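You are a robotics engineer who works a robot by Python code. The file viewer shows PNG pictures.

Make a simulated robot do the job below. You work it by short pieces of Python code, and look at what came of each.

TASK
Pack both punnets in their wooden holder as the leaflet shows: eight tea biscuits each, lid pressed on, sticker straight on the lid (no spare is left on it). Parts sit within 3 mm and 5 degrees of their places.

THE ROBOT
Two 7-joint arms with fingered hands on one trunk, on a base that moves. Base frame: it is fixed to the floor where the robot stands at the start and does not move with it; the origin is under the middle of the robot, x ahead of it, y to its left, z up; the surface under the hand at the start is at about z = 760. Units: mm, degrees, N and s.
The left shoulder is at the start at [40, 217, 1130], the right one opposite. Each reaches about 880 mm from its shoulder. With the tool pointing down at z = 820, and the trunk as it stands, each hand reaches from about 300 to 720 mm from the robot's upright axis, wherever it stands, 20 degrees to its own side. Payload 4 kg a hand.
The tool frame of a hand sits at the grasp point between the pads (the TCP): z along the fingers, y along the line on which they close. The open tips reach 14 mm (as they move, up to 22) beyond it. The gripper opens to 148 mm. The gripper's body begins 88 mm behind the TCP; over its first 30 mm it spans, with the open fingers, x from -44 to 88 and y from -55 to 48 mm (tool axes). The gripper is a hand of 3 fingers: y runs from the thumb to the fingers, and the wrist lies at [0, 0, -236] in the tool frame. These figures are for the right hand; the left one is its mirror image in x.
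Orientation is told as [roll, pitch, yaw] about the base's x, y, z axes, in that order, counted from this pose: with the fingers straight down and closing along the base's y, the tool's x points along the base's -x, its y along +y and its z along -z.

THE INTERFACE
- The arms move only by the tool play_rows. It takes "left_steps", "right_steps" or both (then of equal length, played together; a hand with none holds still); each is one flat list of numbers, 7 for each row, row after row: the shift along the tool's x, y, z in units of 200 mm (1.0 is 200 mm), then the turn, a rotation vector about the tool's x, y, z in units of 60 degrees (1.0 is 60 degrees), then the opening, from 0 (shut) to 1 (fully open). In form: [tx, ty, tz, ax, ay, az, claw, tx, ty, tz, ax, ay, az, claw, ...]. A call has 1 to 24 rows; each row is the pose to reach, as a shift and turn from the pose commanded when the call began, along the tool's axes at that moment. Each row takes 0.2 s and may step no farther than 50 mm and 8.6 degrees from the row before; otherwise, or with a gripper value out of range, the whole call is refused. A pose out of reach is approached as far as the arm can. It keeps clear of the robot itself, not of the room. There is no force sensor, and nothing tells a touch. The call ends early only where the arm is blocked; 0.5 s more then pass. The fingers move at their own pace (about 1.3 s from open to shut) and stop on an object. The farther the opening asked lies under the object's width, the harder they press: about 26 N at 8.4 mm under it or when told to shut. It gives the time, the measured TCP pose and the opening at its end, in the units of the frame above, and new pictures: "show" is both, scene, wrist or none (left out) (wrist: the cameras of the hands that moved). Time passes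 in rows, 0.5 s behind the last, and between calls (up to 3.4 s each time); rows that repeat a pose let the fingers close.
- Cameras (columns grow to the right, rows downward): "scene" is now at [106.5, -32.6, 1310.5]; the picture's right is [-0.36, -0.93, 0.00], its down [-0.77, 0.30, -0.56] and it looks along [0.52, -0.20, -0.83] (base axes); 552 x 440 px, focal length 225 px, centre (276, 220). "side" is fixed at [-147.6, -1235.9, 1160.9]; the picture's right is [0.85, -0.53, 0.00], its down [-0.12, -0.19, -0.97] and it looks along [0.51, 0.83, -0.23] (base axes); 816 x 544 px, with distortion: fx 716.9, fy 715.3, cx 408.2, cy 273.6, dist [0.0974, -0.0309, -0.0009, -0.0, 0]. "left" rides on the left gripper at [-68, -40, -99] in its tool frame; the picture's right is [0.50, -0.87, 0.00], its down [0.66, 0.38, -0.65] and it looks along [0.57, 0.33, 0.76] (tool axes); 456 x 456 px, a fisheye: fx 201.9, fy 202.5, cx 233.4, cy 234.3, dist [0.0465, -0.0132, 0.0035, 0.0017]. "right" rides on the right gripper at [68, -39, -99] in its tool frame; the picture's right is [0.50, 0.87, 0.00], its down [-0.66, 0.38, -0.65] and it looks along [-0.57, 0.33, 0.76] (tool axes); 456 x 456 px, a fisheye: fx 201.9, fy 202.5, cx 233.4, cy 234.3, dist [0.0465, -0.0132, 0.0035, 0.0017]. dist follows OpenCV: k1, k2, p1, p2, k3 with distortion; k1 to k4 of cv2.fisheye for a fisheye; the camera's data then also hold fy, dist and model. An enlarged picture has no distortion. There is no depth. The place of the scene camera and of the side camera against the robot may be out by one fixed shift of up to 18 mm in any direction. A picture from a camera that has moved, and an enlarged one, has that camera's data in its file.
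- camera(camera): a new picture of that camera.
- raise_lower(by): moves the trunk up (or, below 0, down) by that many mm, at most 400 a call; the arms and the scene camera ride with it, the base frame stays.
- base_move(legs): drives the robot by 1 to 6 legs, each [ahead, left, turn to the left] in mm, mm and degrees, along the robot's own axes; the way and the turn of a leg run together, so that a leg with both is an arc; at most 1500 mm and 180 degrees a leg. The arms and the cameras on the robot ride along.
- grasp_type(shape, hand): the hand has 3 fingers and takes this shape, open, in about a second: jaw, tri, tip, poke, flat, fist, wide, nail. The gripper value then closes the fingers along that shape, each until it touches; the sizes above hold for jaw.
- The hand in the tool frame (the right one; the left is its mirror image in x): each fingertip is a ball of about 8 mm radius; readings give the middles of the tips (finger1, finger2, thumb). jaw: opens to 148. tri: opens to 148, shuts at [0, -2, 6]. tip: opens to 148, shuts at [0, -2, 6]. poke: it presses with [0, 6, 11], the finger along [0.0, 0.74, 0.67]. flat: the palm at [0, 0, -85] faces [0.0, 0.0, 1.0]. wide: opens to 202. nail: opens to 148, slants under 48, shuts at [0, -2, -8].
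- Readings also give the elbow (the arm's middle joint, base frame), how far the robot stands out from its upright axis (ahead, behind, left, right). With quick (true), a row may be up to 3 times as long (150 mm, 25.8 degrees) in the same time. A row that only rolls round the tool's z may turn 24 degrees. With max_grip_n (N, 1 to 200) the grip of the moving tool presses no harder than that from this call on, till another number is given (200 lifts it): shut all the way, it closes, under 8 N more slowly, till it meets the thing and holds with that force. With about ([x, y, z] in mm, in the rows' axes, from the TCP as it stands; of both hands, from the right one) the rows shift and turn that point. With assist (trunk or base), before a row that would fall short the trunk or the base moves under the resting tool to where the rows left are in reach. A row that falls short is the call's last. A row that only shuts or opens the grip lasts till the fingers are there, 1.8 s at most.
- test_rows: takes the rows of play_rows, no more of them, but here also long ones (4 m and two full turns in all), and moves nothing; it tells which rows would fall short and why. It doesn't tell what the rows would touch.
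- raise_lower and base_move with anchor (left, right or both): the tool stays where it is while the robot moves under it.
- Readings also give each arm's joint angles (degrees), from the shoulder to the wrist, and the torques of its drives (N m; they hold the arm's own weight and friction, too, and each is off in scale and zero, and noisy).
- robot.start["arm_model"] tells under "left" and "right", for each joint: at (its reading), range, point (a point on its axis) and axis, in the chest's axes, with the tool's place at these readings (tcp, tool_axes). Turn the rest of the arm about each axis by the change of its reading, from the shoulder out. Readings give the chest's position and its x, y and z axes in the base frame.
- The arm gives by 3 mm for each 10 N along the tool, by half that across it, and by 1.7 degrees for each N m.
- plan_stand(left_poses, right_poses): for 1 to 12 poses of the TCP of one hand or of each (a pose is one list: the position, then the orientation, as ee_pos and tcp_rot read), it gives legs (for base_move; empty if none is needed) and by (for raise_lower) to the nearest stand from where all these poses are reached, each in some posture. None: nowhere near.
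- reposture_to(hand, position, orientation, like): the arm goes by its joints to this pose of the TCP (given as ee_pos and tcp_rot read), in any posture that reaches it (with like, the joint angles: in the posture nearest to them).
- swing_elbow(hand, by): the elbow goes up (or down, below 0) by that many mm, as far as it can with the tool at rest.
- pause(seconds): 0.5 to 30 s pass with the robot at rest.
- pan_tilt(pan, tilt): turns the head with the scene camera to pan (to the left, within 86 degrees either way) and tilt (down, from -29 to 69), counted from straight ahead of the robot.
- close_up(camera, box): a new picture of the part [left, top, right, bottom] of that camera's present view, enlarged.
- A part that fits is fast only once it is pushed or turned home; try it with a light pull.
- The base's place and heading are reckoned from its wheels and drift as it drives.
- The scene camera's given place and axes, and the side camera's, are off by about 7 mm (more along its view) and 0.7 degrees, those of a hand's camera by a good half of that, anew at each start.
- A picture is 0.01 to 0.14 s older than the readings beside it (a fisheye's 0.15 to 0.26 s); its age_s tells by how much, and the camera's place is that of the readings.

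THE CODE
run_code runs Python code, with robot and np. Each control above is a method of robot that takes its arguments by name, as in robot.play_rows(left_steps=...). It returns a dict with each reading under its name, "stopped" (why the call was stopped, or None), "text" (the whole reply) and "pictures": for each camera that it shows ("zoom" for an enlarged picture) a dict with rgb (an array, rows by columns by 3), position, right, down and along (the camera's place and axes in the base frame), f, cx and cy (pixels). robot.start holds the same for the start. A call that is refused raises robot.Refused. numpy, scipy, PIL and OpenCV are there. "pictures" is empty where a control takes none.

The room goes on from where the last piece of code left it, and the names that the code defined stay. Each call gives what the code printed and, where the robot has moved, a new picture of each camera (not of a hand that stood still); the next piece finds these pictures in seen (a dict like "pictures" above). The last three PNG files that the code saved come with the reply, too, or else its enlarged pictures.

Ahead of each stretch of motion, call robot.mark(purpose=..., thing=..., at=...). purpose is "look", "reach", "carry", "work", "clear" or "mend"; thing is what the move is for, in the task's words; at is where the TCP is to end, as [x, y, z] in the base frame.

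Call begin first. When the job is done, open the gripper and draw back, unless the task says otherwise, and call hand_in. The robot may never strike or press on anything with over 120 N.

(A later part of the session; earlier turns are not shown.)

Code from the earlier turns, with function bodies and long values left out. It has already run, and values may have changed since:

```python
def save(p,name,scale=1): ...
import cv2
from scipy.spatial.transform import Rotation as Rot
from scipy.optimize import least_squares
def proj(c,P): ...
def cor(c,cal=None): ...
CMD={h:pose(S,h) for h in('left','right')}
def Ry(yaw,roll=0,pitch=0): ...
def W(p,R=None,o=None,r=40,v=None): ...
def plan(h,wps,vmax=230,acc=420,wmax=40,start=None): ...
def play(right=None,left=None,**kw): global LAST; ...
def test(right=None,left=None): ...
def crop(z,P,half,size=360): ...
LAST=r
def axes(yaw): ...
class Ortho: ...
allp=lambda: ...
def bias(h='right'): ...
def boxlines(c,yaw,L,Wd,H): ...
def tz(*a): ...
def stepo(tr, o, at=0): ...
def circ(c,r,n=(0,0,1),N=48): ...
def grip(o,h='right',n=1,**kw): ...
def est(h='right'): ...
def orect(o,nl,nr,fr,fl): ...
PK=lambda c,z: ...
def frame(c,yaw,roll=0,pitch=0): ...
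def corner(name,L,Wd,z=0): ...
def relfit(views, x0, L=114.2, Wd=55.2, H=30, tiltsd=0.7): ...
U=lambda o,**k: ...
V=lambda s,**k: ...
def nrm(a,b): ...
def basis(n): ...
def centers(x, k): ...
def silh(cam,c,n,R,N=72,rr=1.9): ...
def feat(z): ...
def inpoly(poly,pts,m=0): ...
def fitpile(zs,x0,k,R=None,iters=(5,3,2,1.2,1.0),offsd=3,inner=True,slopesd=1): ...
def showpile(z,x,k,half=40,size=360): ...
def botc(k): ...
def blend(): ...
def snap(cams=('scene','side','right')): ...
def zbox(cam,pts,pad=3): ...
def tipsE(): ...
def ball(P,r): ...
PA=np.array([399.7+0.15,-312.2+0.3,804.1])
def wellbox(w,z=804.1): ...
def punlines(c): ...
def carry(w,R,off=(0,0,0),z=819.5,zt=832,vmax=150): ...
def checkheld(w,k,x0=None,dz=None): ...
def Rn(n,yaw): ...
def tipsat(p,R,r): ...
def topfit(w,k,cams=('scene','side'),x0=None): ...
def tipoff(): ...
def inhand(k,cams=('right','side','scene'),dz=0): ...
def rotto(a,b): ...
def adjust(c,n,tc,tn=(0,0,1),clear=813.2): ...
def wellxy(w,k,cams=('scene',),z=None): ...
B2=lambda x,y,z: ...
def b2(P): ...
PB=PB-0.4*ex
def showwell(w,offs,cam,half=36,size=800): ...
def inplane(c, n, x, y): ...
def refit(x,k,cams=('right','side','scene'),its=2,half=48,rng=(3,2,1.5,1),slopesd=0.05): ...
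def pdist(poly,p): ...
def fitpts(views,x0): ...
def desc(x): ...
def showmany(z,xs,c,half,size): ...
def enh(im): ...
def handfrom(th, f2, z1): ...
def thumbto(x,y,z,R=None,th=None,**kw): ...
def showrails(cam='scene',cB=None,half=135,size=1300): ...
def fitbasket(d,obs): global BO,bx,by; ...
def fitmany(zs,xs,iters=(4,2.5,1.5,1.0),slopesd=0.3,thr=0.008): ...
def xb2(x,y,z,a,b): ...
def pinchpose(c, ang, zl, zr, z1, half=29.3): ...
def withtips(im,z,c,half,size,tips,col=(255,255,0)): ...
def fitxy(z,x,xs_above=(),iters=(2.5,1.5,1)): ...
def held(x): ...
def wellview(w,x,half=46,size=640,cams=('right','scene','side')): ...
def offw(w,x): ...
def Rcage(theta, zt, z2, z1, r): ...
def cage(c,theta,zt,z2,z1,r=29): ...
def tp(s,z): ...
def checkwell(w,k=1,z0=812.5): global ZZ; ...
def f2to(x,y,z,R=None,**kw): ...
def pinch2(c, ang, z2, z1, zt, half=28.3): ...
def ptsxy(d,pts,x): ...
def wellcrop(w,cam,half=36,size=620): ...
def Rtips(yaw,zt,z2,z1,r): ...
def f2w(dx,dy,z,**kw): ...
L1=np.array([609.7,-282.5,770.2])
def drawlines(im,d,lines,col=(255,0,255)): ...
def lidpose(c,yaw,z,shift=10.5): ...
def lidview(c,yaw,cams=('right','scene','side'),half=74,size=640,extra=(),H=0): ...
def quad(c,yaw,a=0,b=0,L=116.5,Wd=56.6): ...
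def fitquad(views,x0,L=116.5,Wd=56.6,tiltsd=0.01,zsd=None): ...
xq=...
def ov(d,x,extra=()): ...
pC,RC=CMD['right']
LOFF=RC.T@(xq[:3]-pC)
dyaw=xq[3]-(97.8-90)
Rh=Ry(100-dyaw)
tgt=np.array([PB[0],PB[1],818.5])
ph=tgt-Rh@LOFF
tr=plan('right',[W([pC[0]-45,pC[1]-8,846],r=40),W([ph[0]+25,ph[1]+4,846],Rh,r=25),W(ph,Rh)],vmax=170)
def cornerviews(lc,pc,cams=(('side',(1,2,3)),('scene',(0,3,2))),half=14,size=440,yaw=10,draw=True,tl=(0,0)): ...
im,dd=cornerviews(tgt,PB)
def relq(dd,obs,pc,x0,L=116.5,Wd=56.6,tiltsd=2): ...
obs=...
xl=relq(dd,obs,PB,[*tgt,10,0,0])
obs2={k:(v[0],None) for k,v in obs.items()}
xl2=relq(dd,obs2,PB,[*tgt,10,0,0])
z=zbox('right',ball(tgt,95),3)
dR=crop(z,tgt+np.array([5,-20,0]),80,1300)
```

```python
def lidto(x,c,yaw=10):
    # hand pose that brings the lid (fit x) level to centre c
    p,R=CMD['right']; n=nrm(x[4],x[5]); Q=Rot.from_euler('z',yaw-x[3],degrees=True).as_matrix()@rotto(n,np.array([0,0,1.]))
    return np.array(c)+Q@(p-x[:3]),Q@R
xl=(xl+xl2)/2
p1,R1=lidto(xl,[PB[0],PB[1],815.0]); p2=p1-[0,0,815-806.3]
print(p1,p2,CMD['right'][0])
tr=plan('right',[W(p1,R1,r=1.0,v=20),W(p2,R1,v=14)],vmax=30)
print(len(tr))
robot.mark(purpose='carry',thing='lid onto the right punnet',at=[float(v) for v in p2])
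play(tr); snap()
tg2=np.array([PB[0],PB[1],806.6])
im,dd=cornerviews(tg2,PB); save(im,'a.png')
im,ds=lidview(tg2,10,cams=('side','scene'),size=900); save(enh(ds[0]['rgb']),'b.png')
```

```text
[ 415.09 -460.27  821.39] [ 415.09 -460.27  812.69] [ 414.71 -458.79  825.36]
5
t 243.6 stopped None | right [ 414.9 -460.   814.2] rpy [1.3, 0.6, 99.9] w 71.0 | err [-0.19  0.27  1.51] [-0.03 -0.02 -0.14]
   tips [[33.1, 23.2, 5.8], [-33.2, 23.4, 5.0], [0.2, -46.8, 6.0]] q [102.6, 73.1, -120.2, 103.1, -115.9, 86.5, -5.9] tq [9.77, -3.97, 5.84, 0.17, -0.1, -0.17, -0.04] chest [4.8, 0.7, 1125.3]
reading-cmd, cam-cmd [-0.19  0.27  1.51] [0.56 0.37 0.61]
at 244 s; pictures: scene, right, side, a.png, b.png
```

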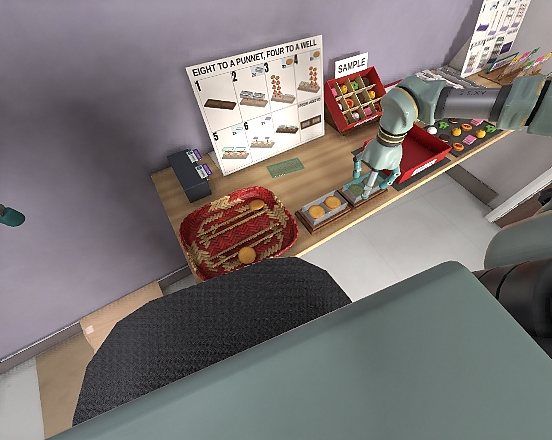

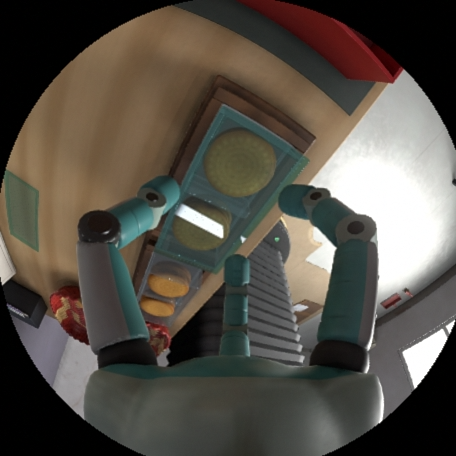

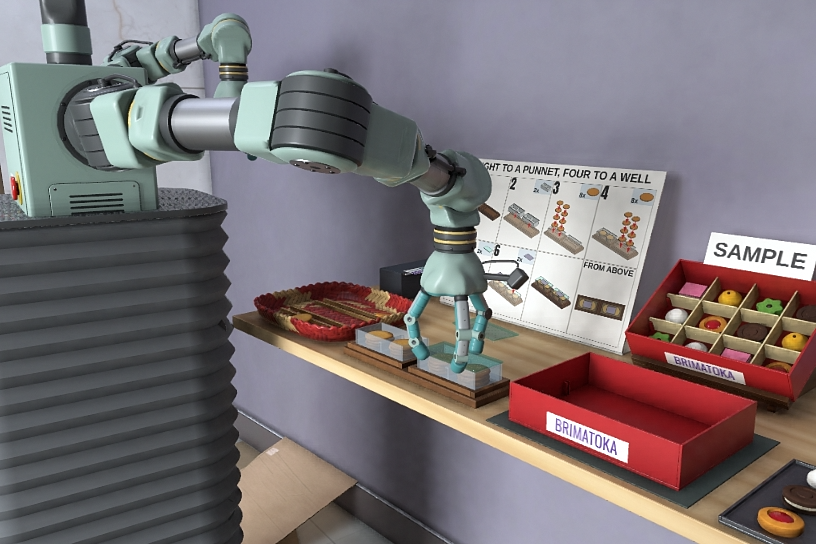

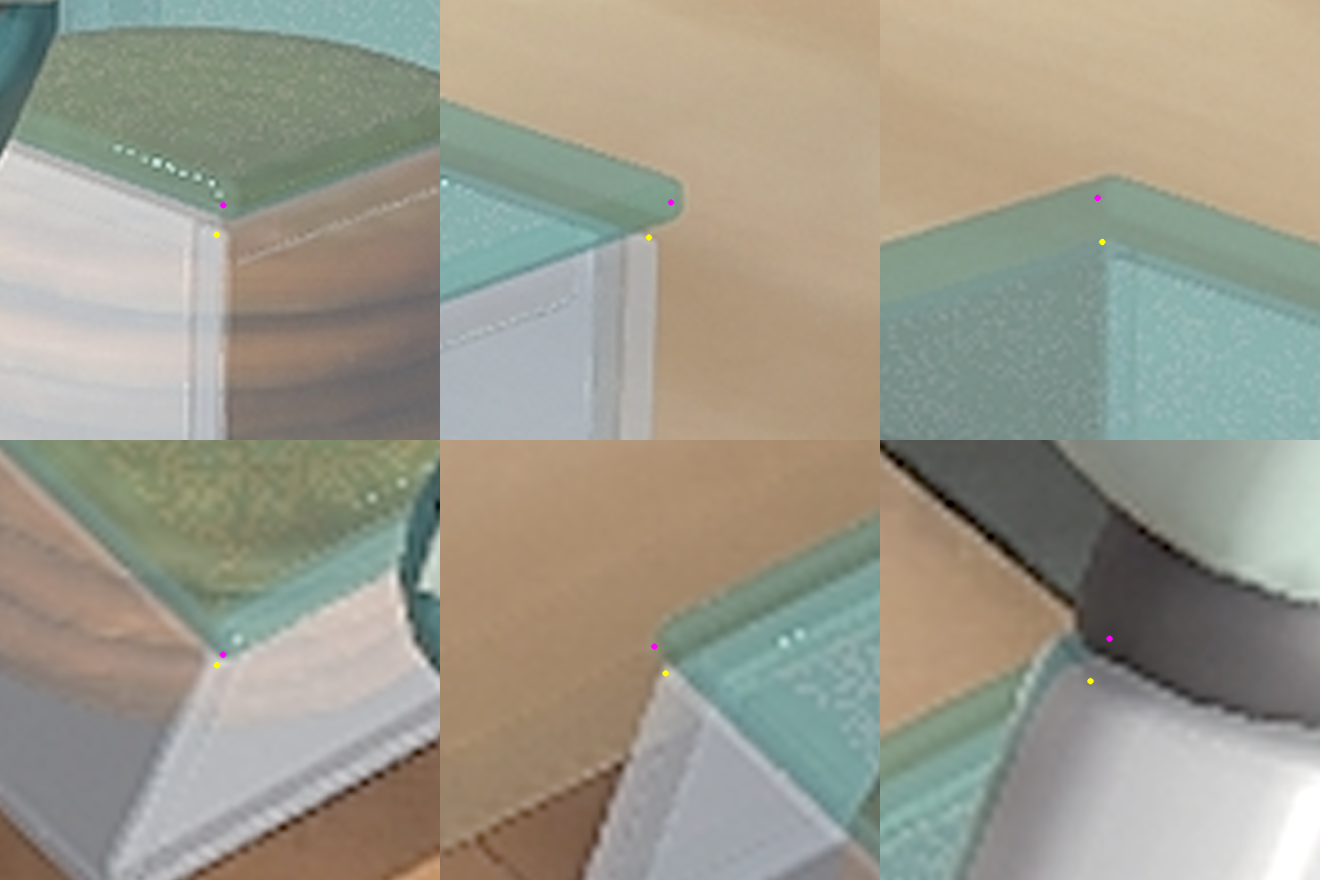

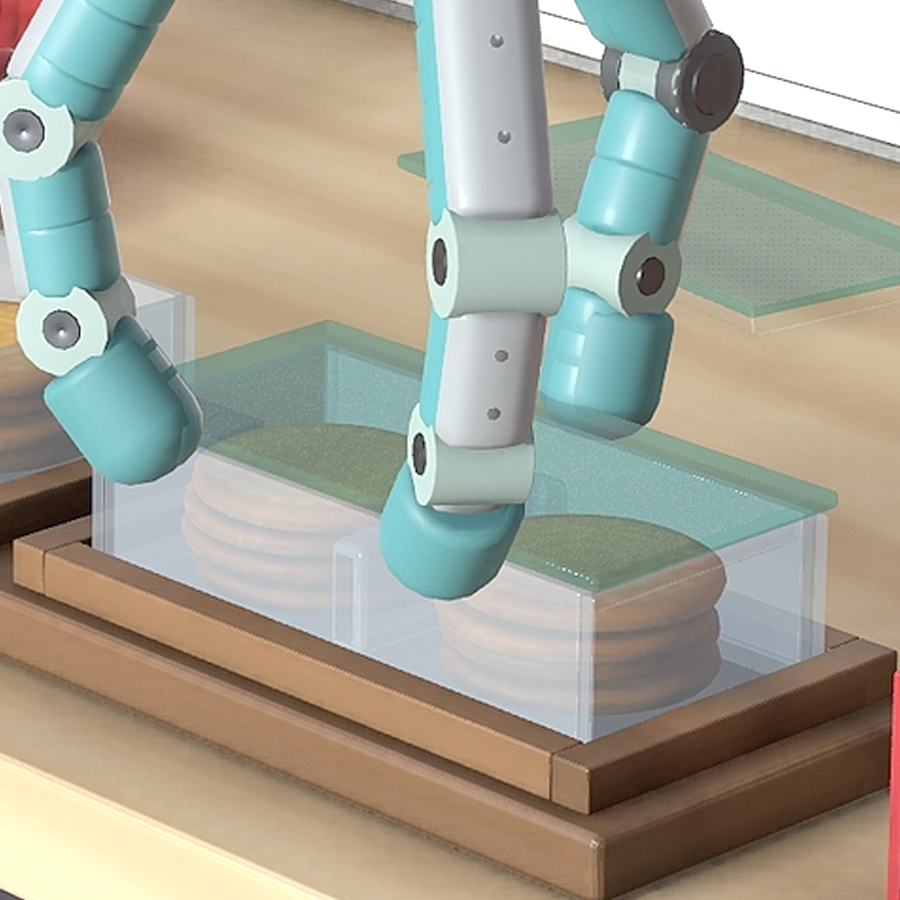

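```python
p,R=CMD['right']; pSeat=p.copy()
tr=[(p-[0,0,d],R,67.) for d in (1,2.5,4,5,5)]
robot.mark(purpose='work',thing='press the lid home on the right punnet',at=[float(v) for v in tr[-1][0]])
play(tr,max_grip_n=20); snap()
im,dd=cornerviews(tg2,PB); save(im,'a.png')
im,ds=lidview(tg2,10,cams=('side','scene'),size=900); save(enh(ds[0]['rgb']),'b.png')
```

```text
t 245.3 stopped None | right [ 414.5 -461.   810.4] rpy [1.1, 0.7, 100.0] w 69.2 | err [-0.59 -0.73  2.71] [-0.09 -0.24 -0.04]
   tips [[28.5, 22.1, 4.7], [-29.6, 22.6, 5.4], [-0.2, -45.4, 6.2]] q [103.2, 72.7, -122.0, 102.8, -115.3, 84.7, -5.2] tq [8.71, -3.04, 4.47, 0.08, -0.15, -0.19, -0.1] chest [3.4, -0.1, 1127.1]
reading-cmd, cam-cmd [-0.59 -0.73  2.71] [-0.19  0.45  3.81]
at 245 s; pictures: scene, right, side, a.png, b.png
```

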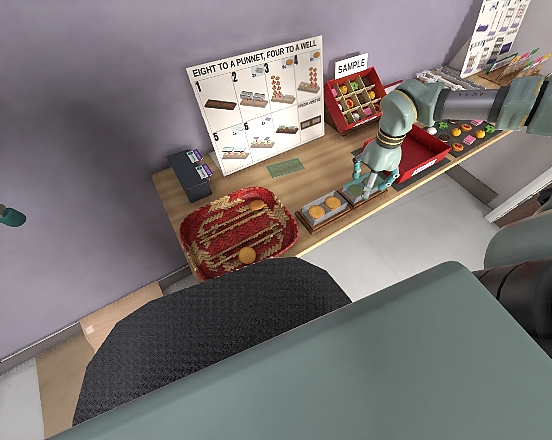

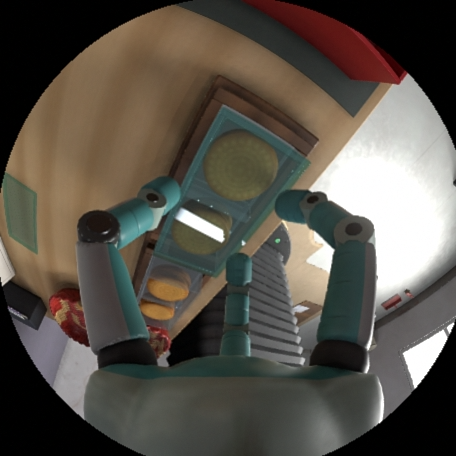

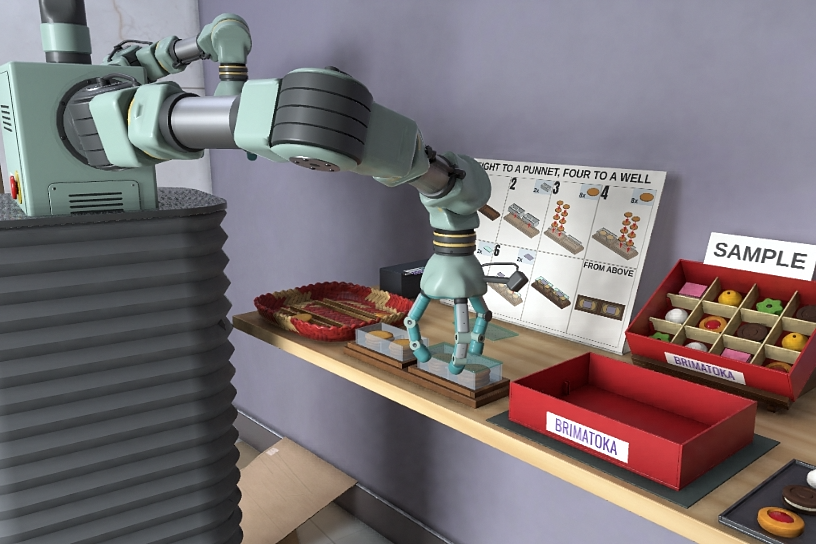

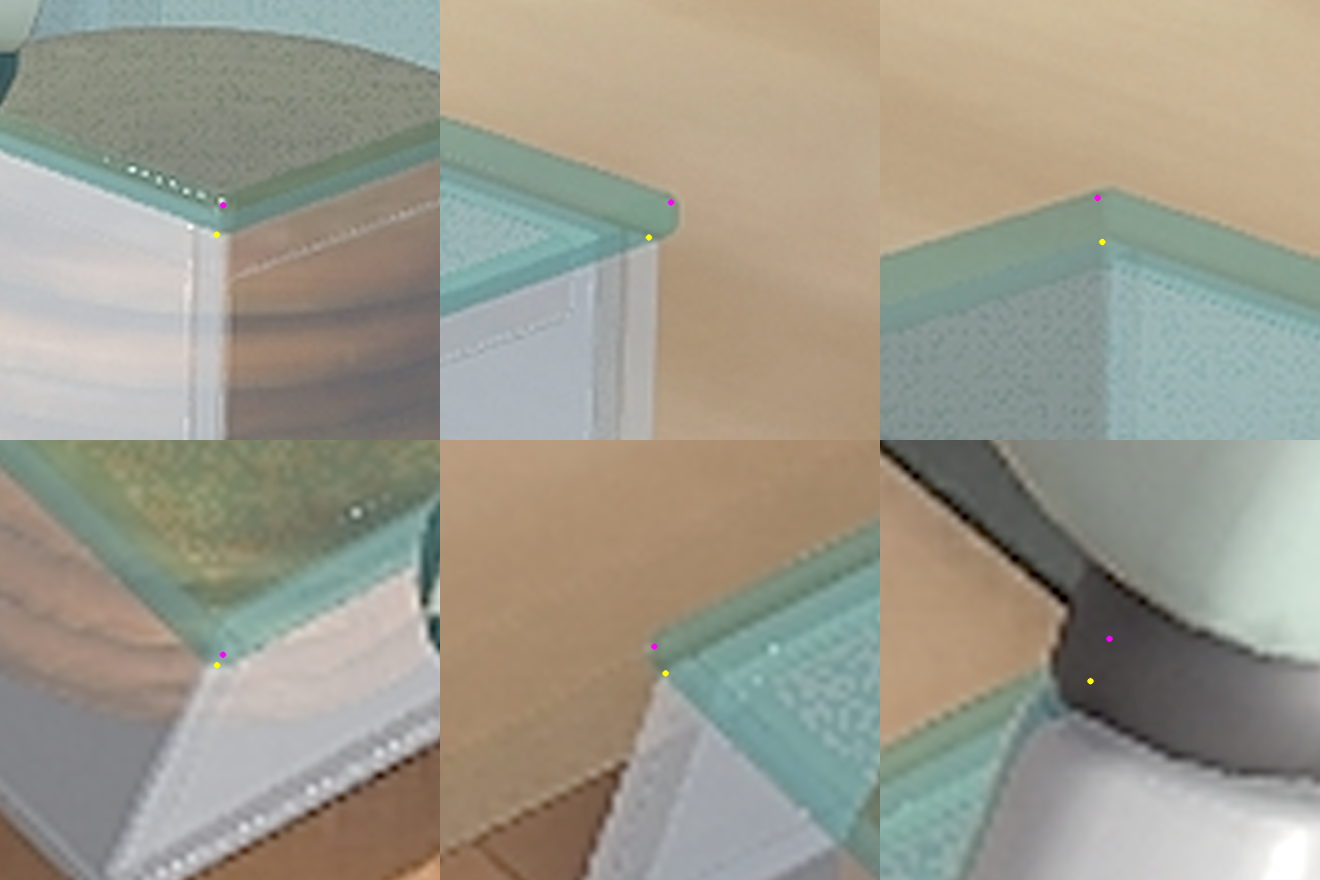

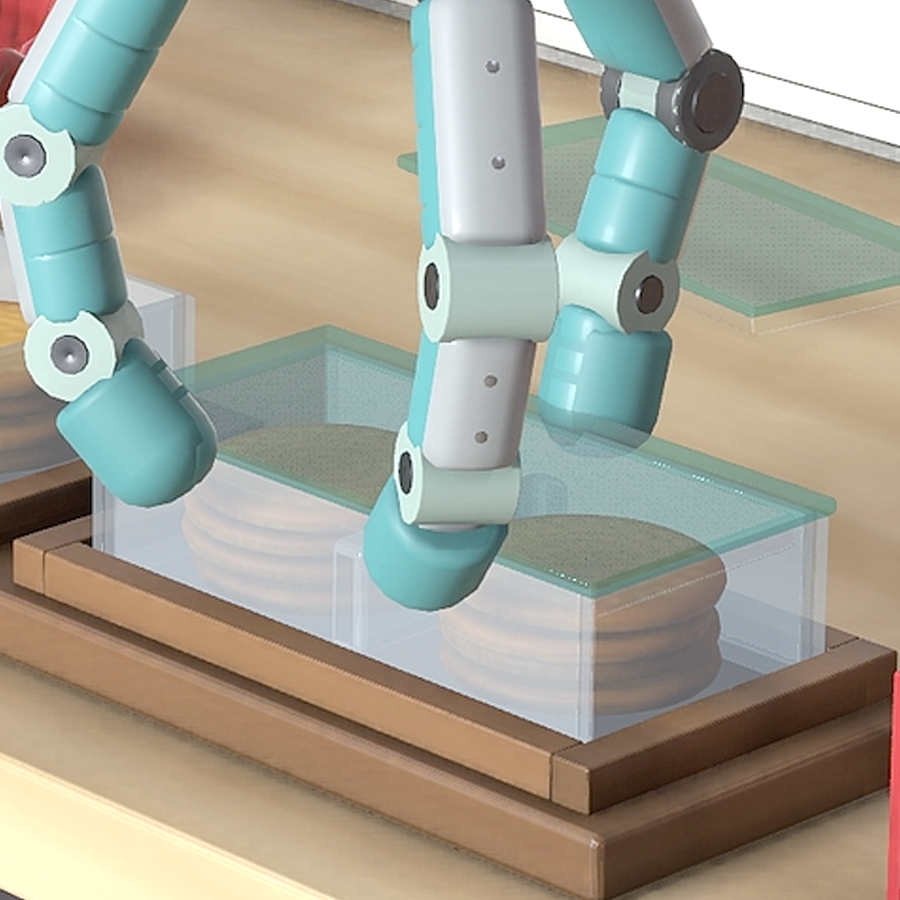

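```python
ddSeat=dd
p,R=CMD['right']
tr=[(p+[0,0,d],R,70.5) for d in (1.5,3,4.3,5.4,5.4)]
robot.mark(purpose='work',thing='light pull on the lid of the right punnet',at=[float(v) for v in tr[-1][0]])
play(tr,max_grip_n=12); snap()
im,dd=cornerviews(tg2,PB); save(im,'a.png')
im,ds2=lidview(tg2,10,cams=('side','scene'),size=900); save(enh(ds2[0]['rgb']),'b.png')
```

```text
t 247.0 stopped None | right [ 415.2 -461.4  812.3] rpy [1.5, 0.7, 99.8] w 71.8 | err [ 0.11 -1.13 -0.79] [-0.16  0.16 -0.25]
   tips [[30.7, 23.0, 6.4], [-31.8, 22.5, 5.7], [-0.3, -49.8, 6.2]] q [103.6, 72.8, -122.0, 102.9, -115.3, 85.6, -5.6] tq [12.03, -4.74, 6.75, -0.3, -0.3, -0.46, -0.1] chest [3.0, 1.6, 1127.4]
reading-cmd, cam-cmd [ 0.11 -1.13 -0.79] [-1.83  0.11 -0.18]
at 247 s; pictures: scene, side, a.png, b.png
```

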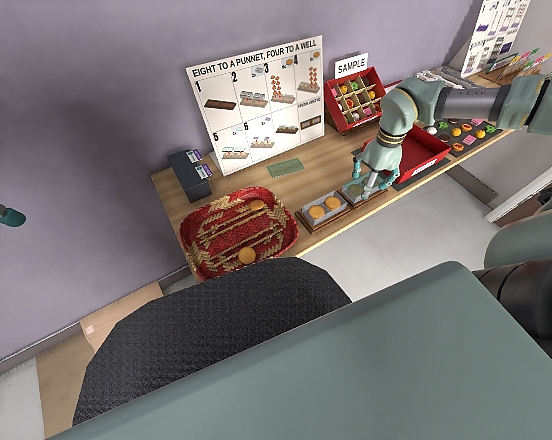

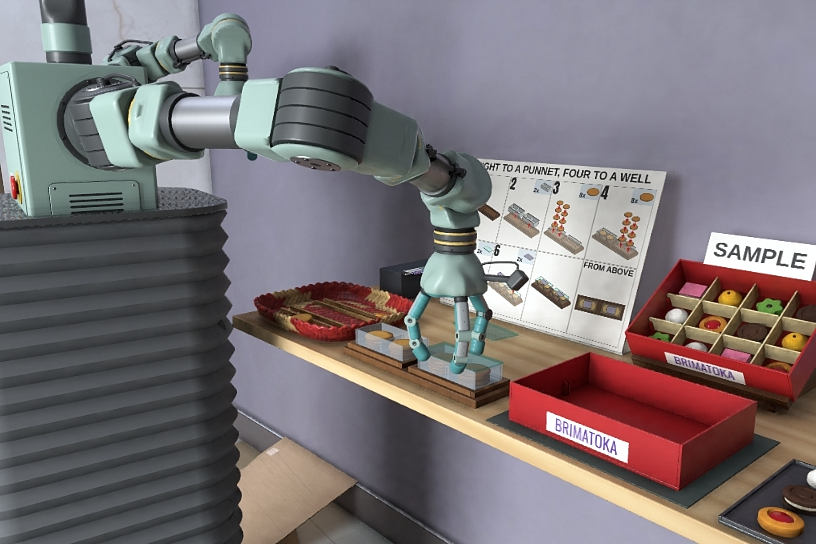

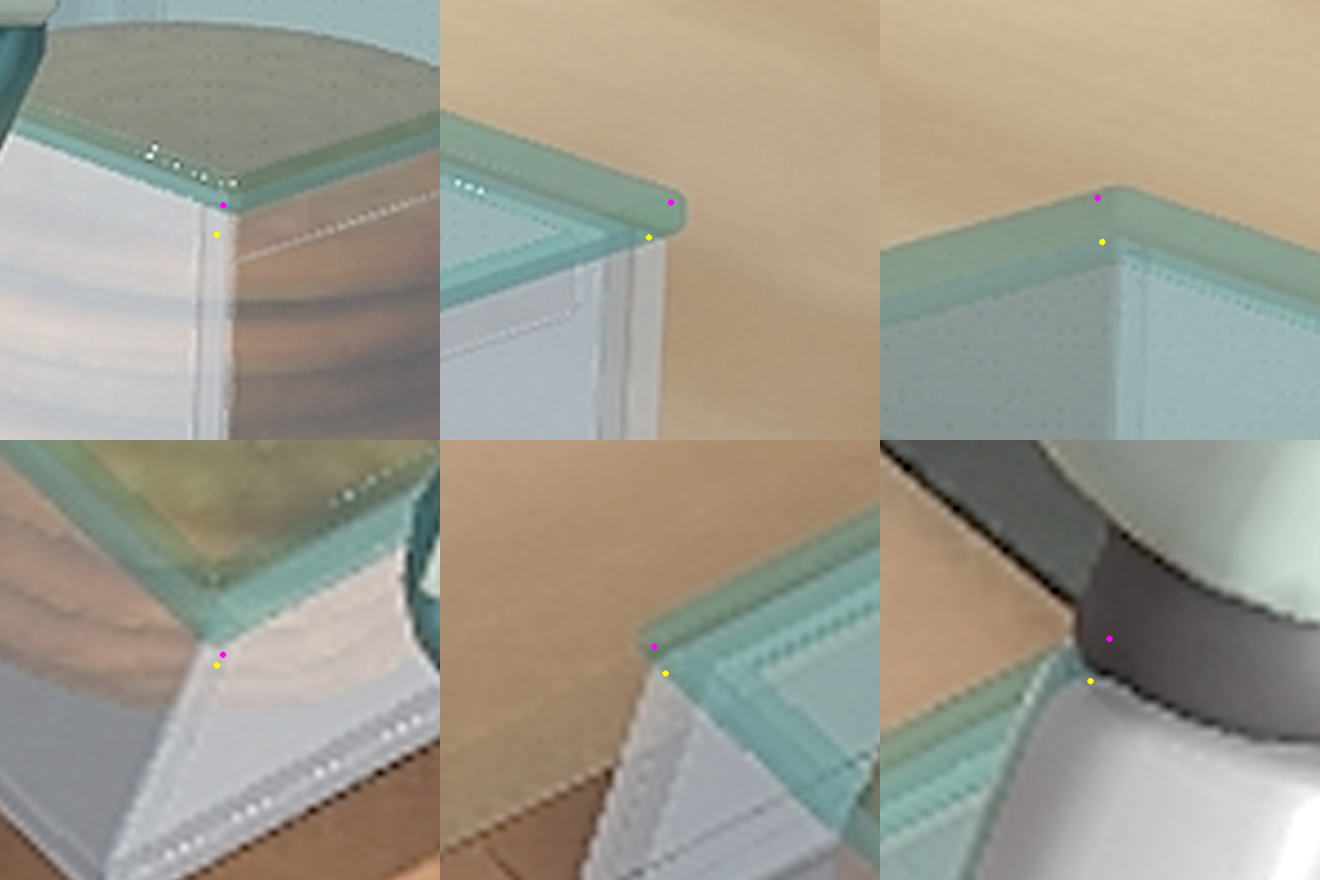

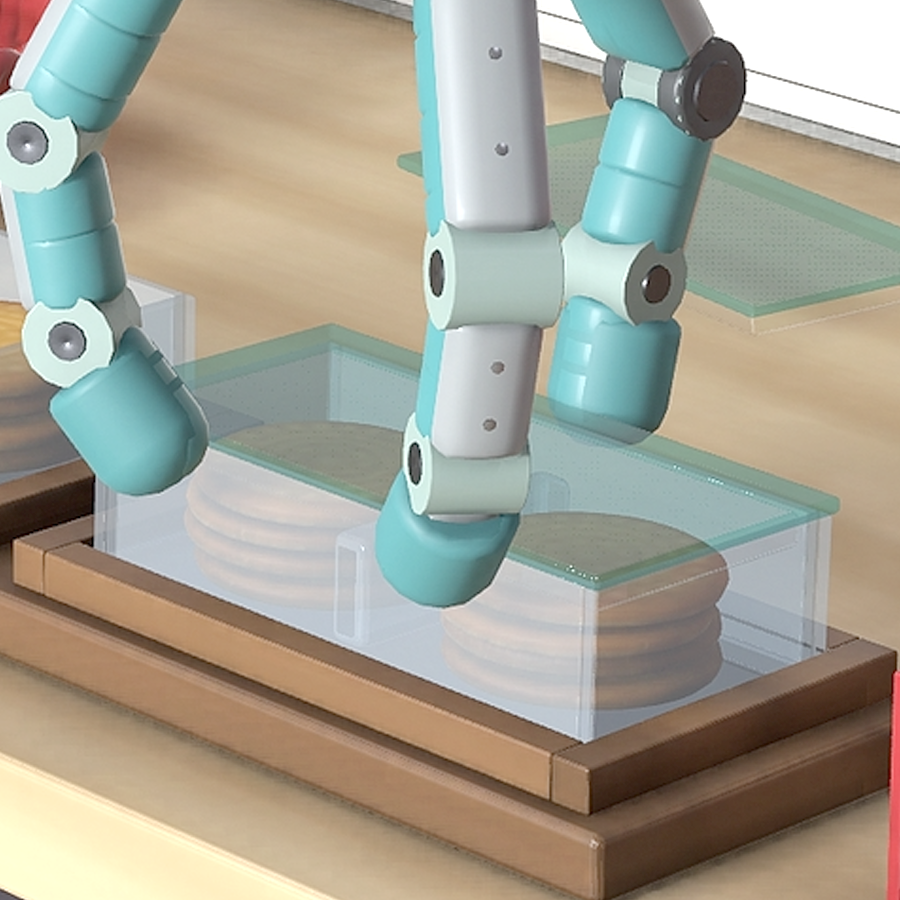

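```python
p,R=CMD['right']
robot.mark(purpose='clear',thing='lid of the right punnet',at=[float(p[0]),float(p[1]),float(p[2]-1.6)])
pd=p-[0,0,1.6]
play([(pd,R,70.5),(pd,R,100.)])
pL1,RL1=lidpose(L1,0.8,775.2,shift=11.5); print(pL1)
tr=plan('right',[W(pd+[0,0,42],R,r=18),W(pL1+[-35,-30,72],RL1,r=40),W(pL1+[0,0,30],RL1,r=15),W(pL1,RL1,v=45)],vmax=200)
test(tr)
robot.mark(purpose='reach',thing='lid for the left punnet',at=[float(v) for v in pL1])
play(tr); snap()
im,ds=lidview(L1,0.8,size=640); save(im,'a.png')
im,dd=cornerviews(tg2,PB); save(im,'b.png')
im,ds2=lidview(tg2,10,cams=('side','scene'),size=800); save(np.hstack([enh(d['rgb']) for d in ds2]),'c.png')
```

```text
t 248.6 stopped None | right [ 416.3 -459.3  810.8] rpy [1.4, 0.7, 100.0] w 102.8 | err [ 1.21  0.97 -0.69] [-0.14  0.06 -0.04]
   tips [[50.7, 29.7, 6.2], [-51.4, 28.4, 6.2], [-0.5, -57.7, 6.5]] q [103.3, 72.7, -121.9, 102.7, -115.2, 85.2, -5.5] tq [11.21, -3.27, 5.91, 0.38, -0.08, -0.03, -0.09] chest [3.3, 1.6, 1127.4]
[ 598.2  -282.66  775.2 ]
14 rows: every row is in reach
right fingertips at the last pose, as now bent (base frame): [[569.0, -334.0, 769.0], [568.0, -232.0, 769.0], [656.0, -282.0, 769.0]]
t 251.9 stopped None | right [ 598.9 -282.2  776.1] rpy [0.2, 0.0, 90.8] w 102.4 | err [0.7  0.46 0.9 ] [-0.   0.2 -0. ]
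   tips [[51.3, 28.9, 7.0], [-51.4, 28.4, 6.2], [-0.5, -57.7, 6.5]] q [89.2, 34.1, -111.8, 68.0, -105.4, 81.8, 8.3] tq [19.22, -0.7, 5.46, -0.83, -0.19, -0.13, -0.06] chest [5.3, 1.2, 1124.4]
reading-cmd, cam-cmd [0.7  0.46 0.9 ] [-1.07  1.08 -1.09]
at 252 s; pictures: scene, right, side, a.png, b.png, c.png
```

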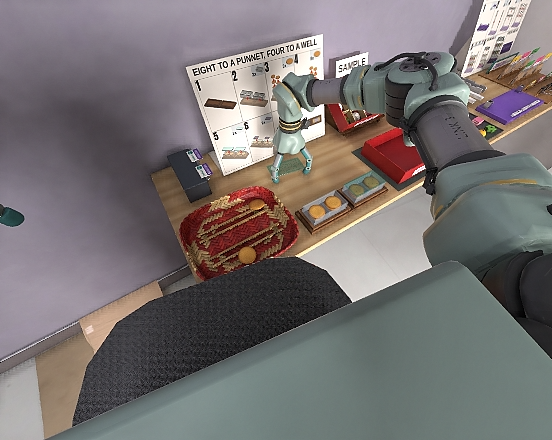

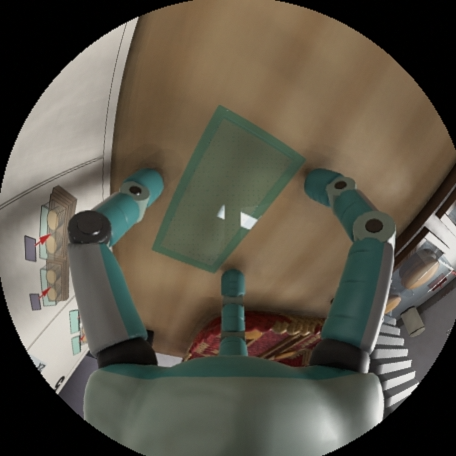

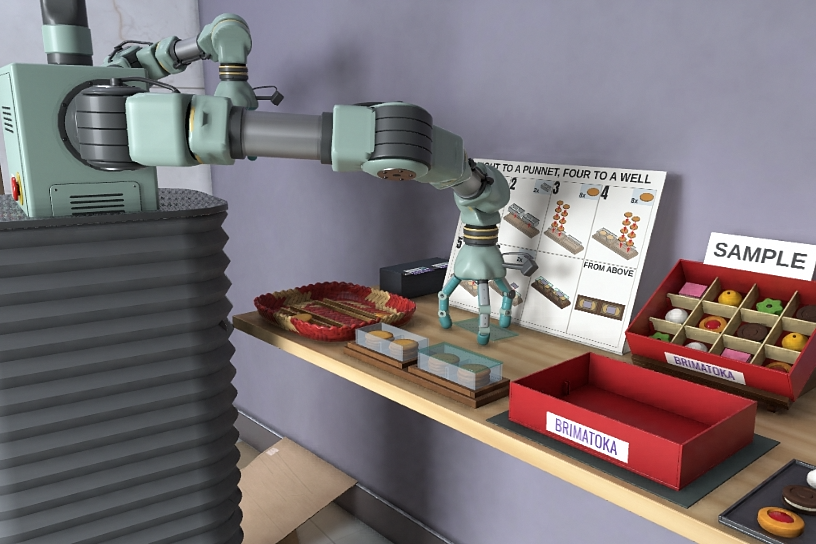

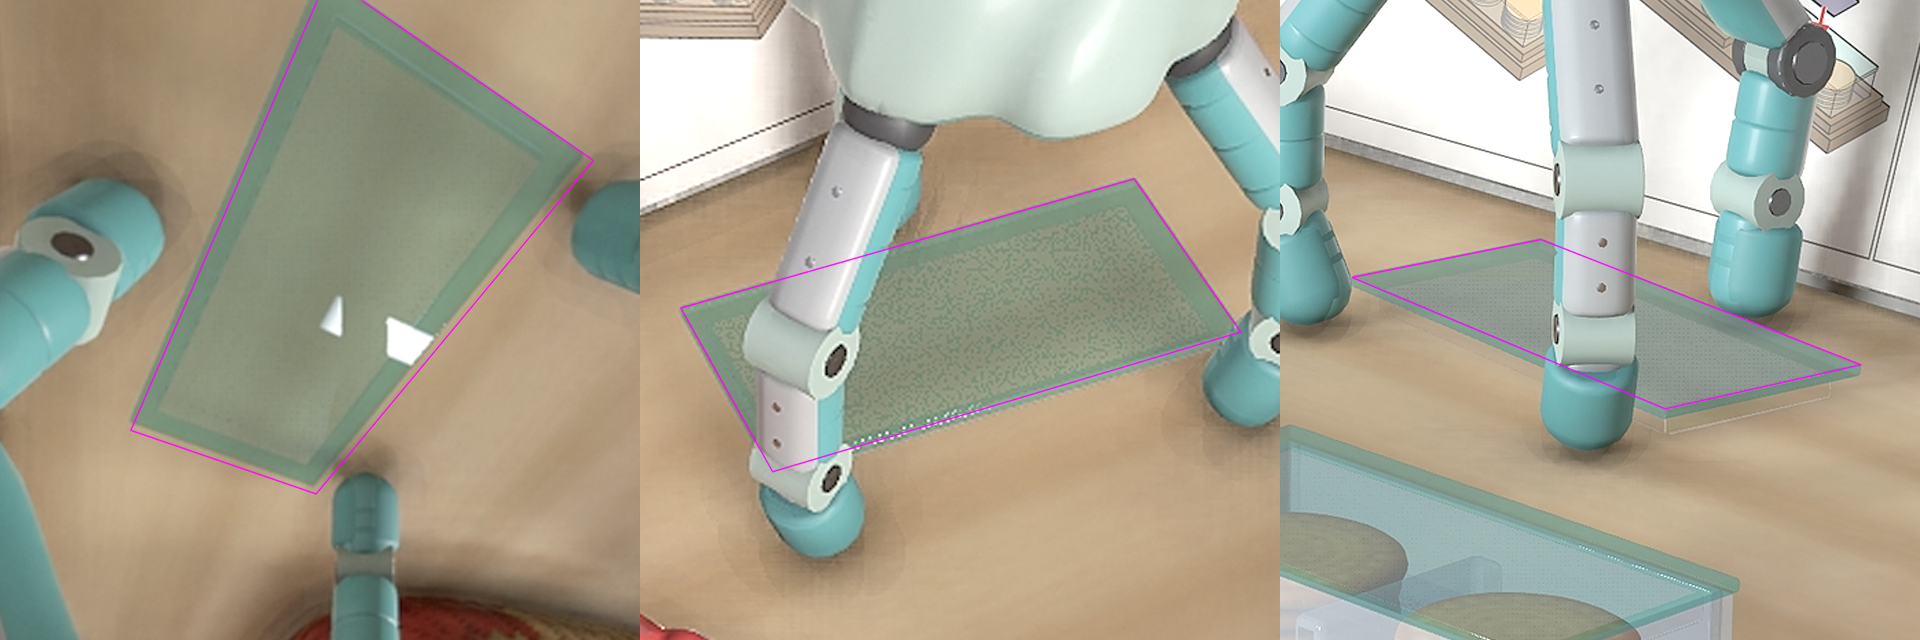

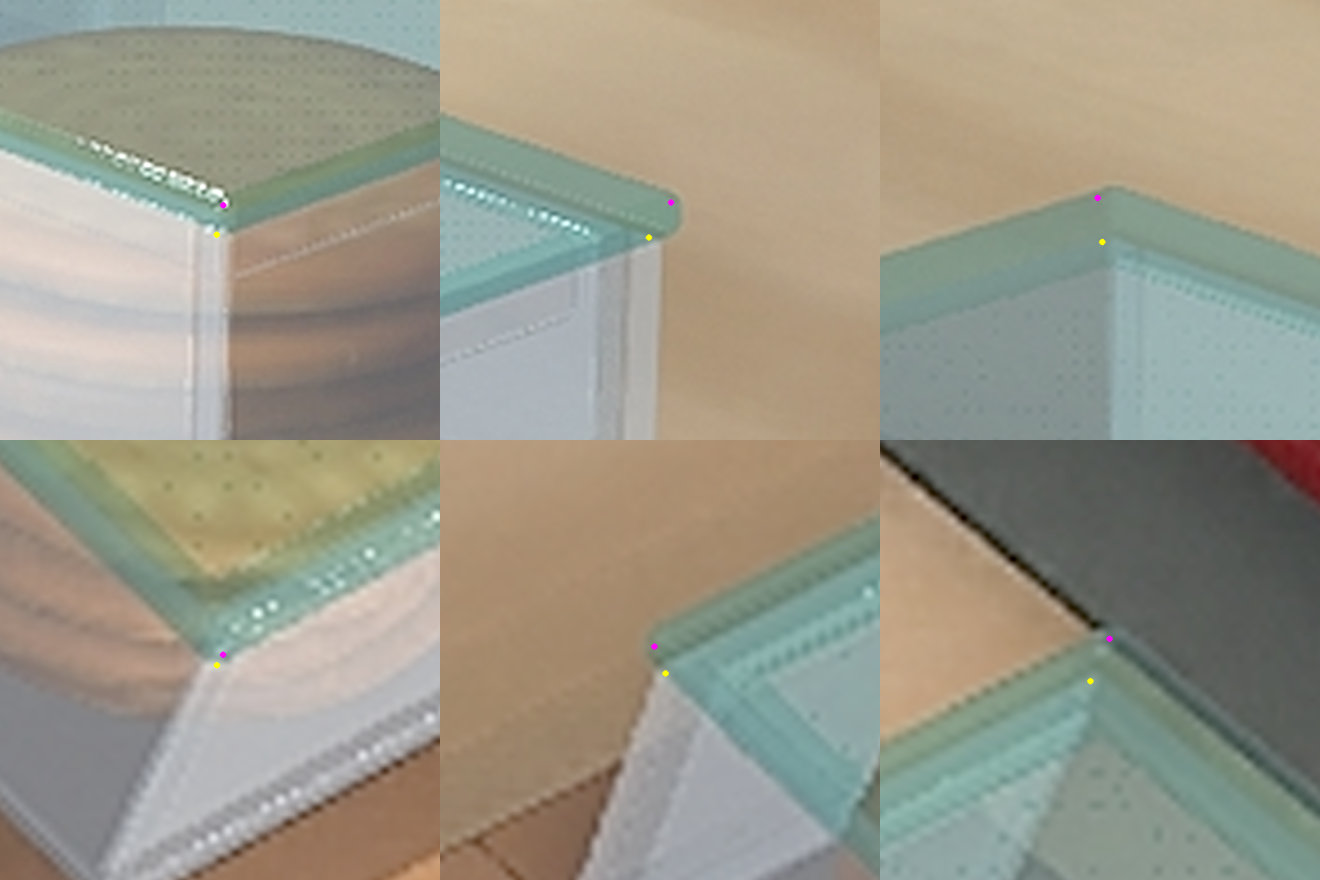

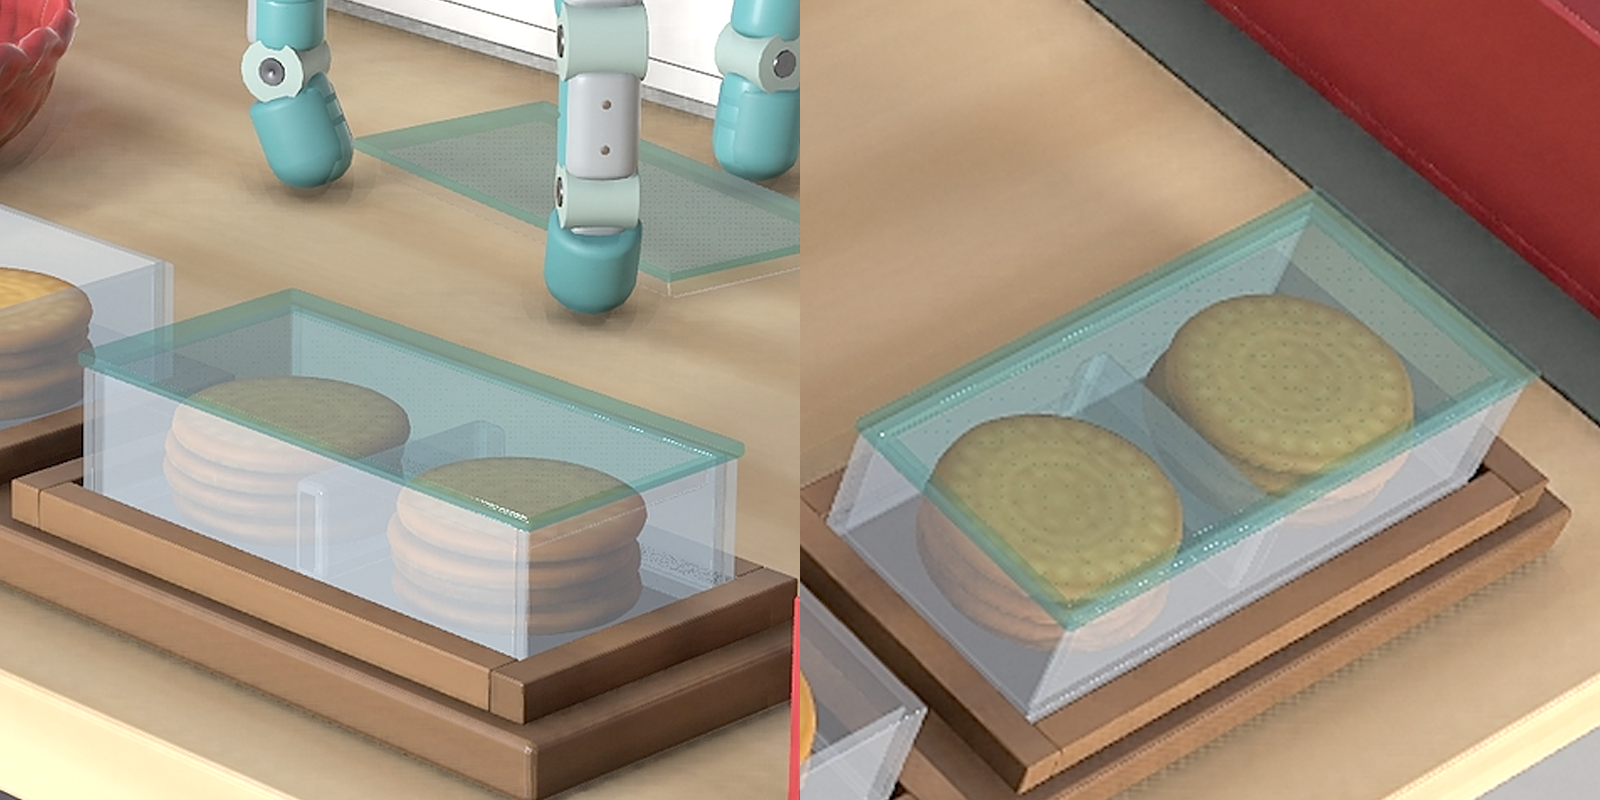

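```python
robot.mark(purpose='reach',thing='lid for the left punnet',at=[float(v) for v in pL1])
grip(70.,max_grip_n=12)
t=np.array(LAST['right_fingertips']); print(t[:2,1].mean()-t[2,1])
if 68.5<t[:2,1].mean()-t[2,1]<74:
    pC,RC=CMD['right']
    Rh=Ry(100); tgt=np.array([PA[0],PA[1],818.5]); ph=tgt-Rh@LOFF-axes(10)[1]*0.9
    tr=plan('right',[W(pC+[0,0,22],RC,r=12,v=60),W([pC[0]-55,pC[1]-10,846],r=40),W([ph[0]+28,ph[1]+4,846],Rh,r=25),W(ph,Rh)],vmax=170)
    test(tr)
    robot.mark(purpose='carry',thing='lid for the left punnet',at=[float(v) for v in ph])
    play(tr); snap()
    im,dd=cornerviews(tgt,PA); save(im,'a.png')
    for k,d in dd.items(): print(k,proj(cor(d),quad(tgt,10)[k[1]])[0].round(0),proj(cor(d),quad(PA,10,0,0,114.2,55.2)[k[1]])[0].round(0))
    im,ds=lidview(tgt,10,extra=punlines(PA),size=640); save(im,'b.png')
```

```text
t 253.4 stopped None | right [ 597.7 -282.1  779.4] rpy [0.1, 0.0, 90.7] w 67.2 | err [-0.5   0.56  4.2 ] [-0.   0.1 -0.1]
   tips [[27.1, 20.8, 4.3], [-27.6, 21.3, 3.6], [0.3, -47.2, 5.8]] q [89.4, 34.1, -111.8, 67.9, -105.3, 82.0, 8.2] tq [16.72, -1.07, 3.9, -0.51, -0.03, -0.08, -0.16] chest [3.4, 0.4, 1124.5]
68.25
at 253 s; pictures: scene, right, side
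```

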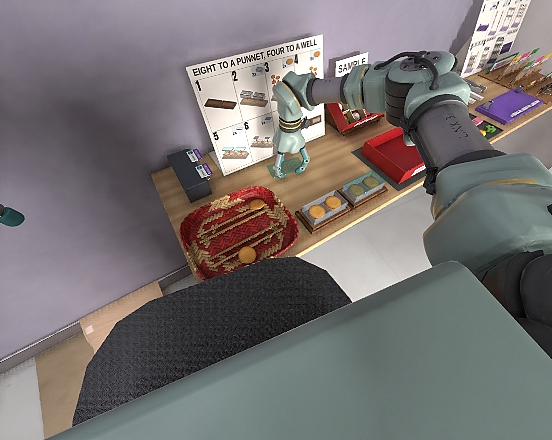

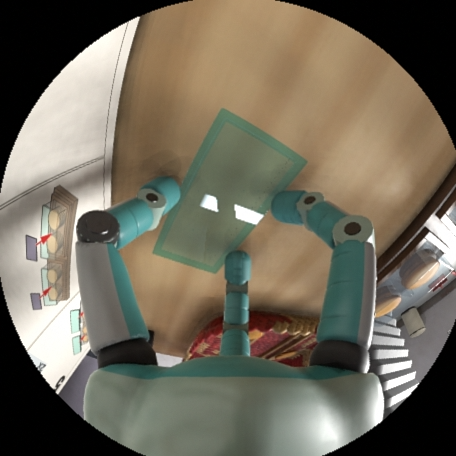

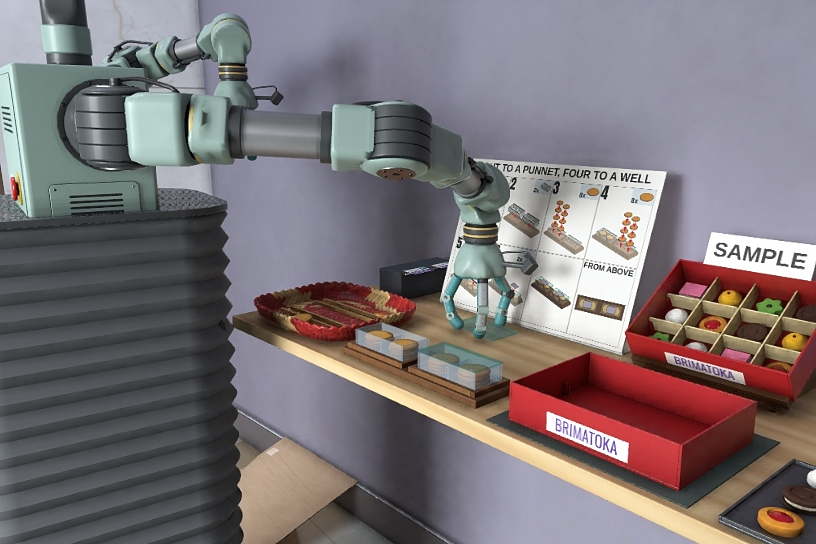

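```python
snap()
im,ds=lidview(L1,0.8,size=950,half=66)
for i,n in enumerate('abc'): save(im[:,i*950:(i+1)*950],n+'.png')
print(tipsE().round(1))
```

```text
reading-cmd, cam-cmd [-0.5   0.56  4.2 ] [0.38 0.55 3.56]
[[ 577.6 -309.7  773.6]
 [ 576.4 -255.   774.3]
 [ 645.2 -282.1  772. ]]
at 253 s; pictures: a.png, b.png, c.png
```

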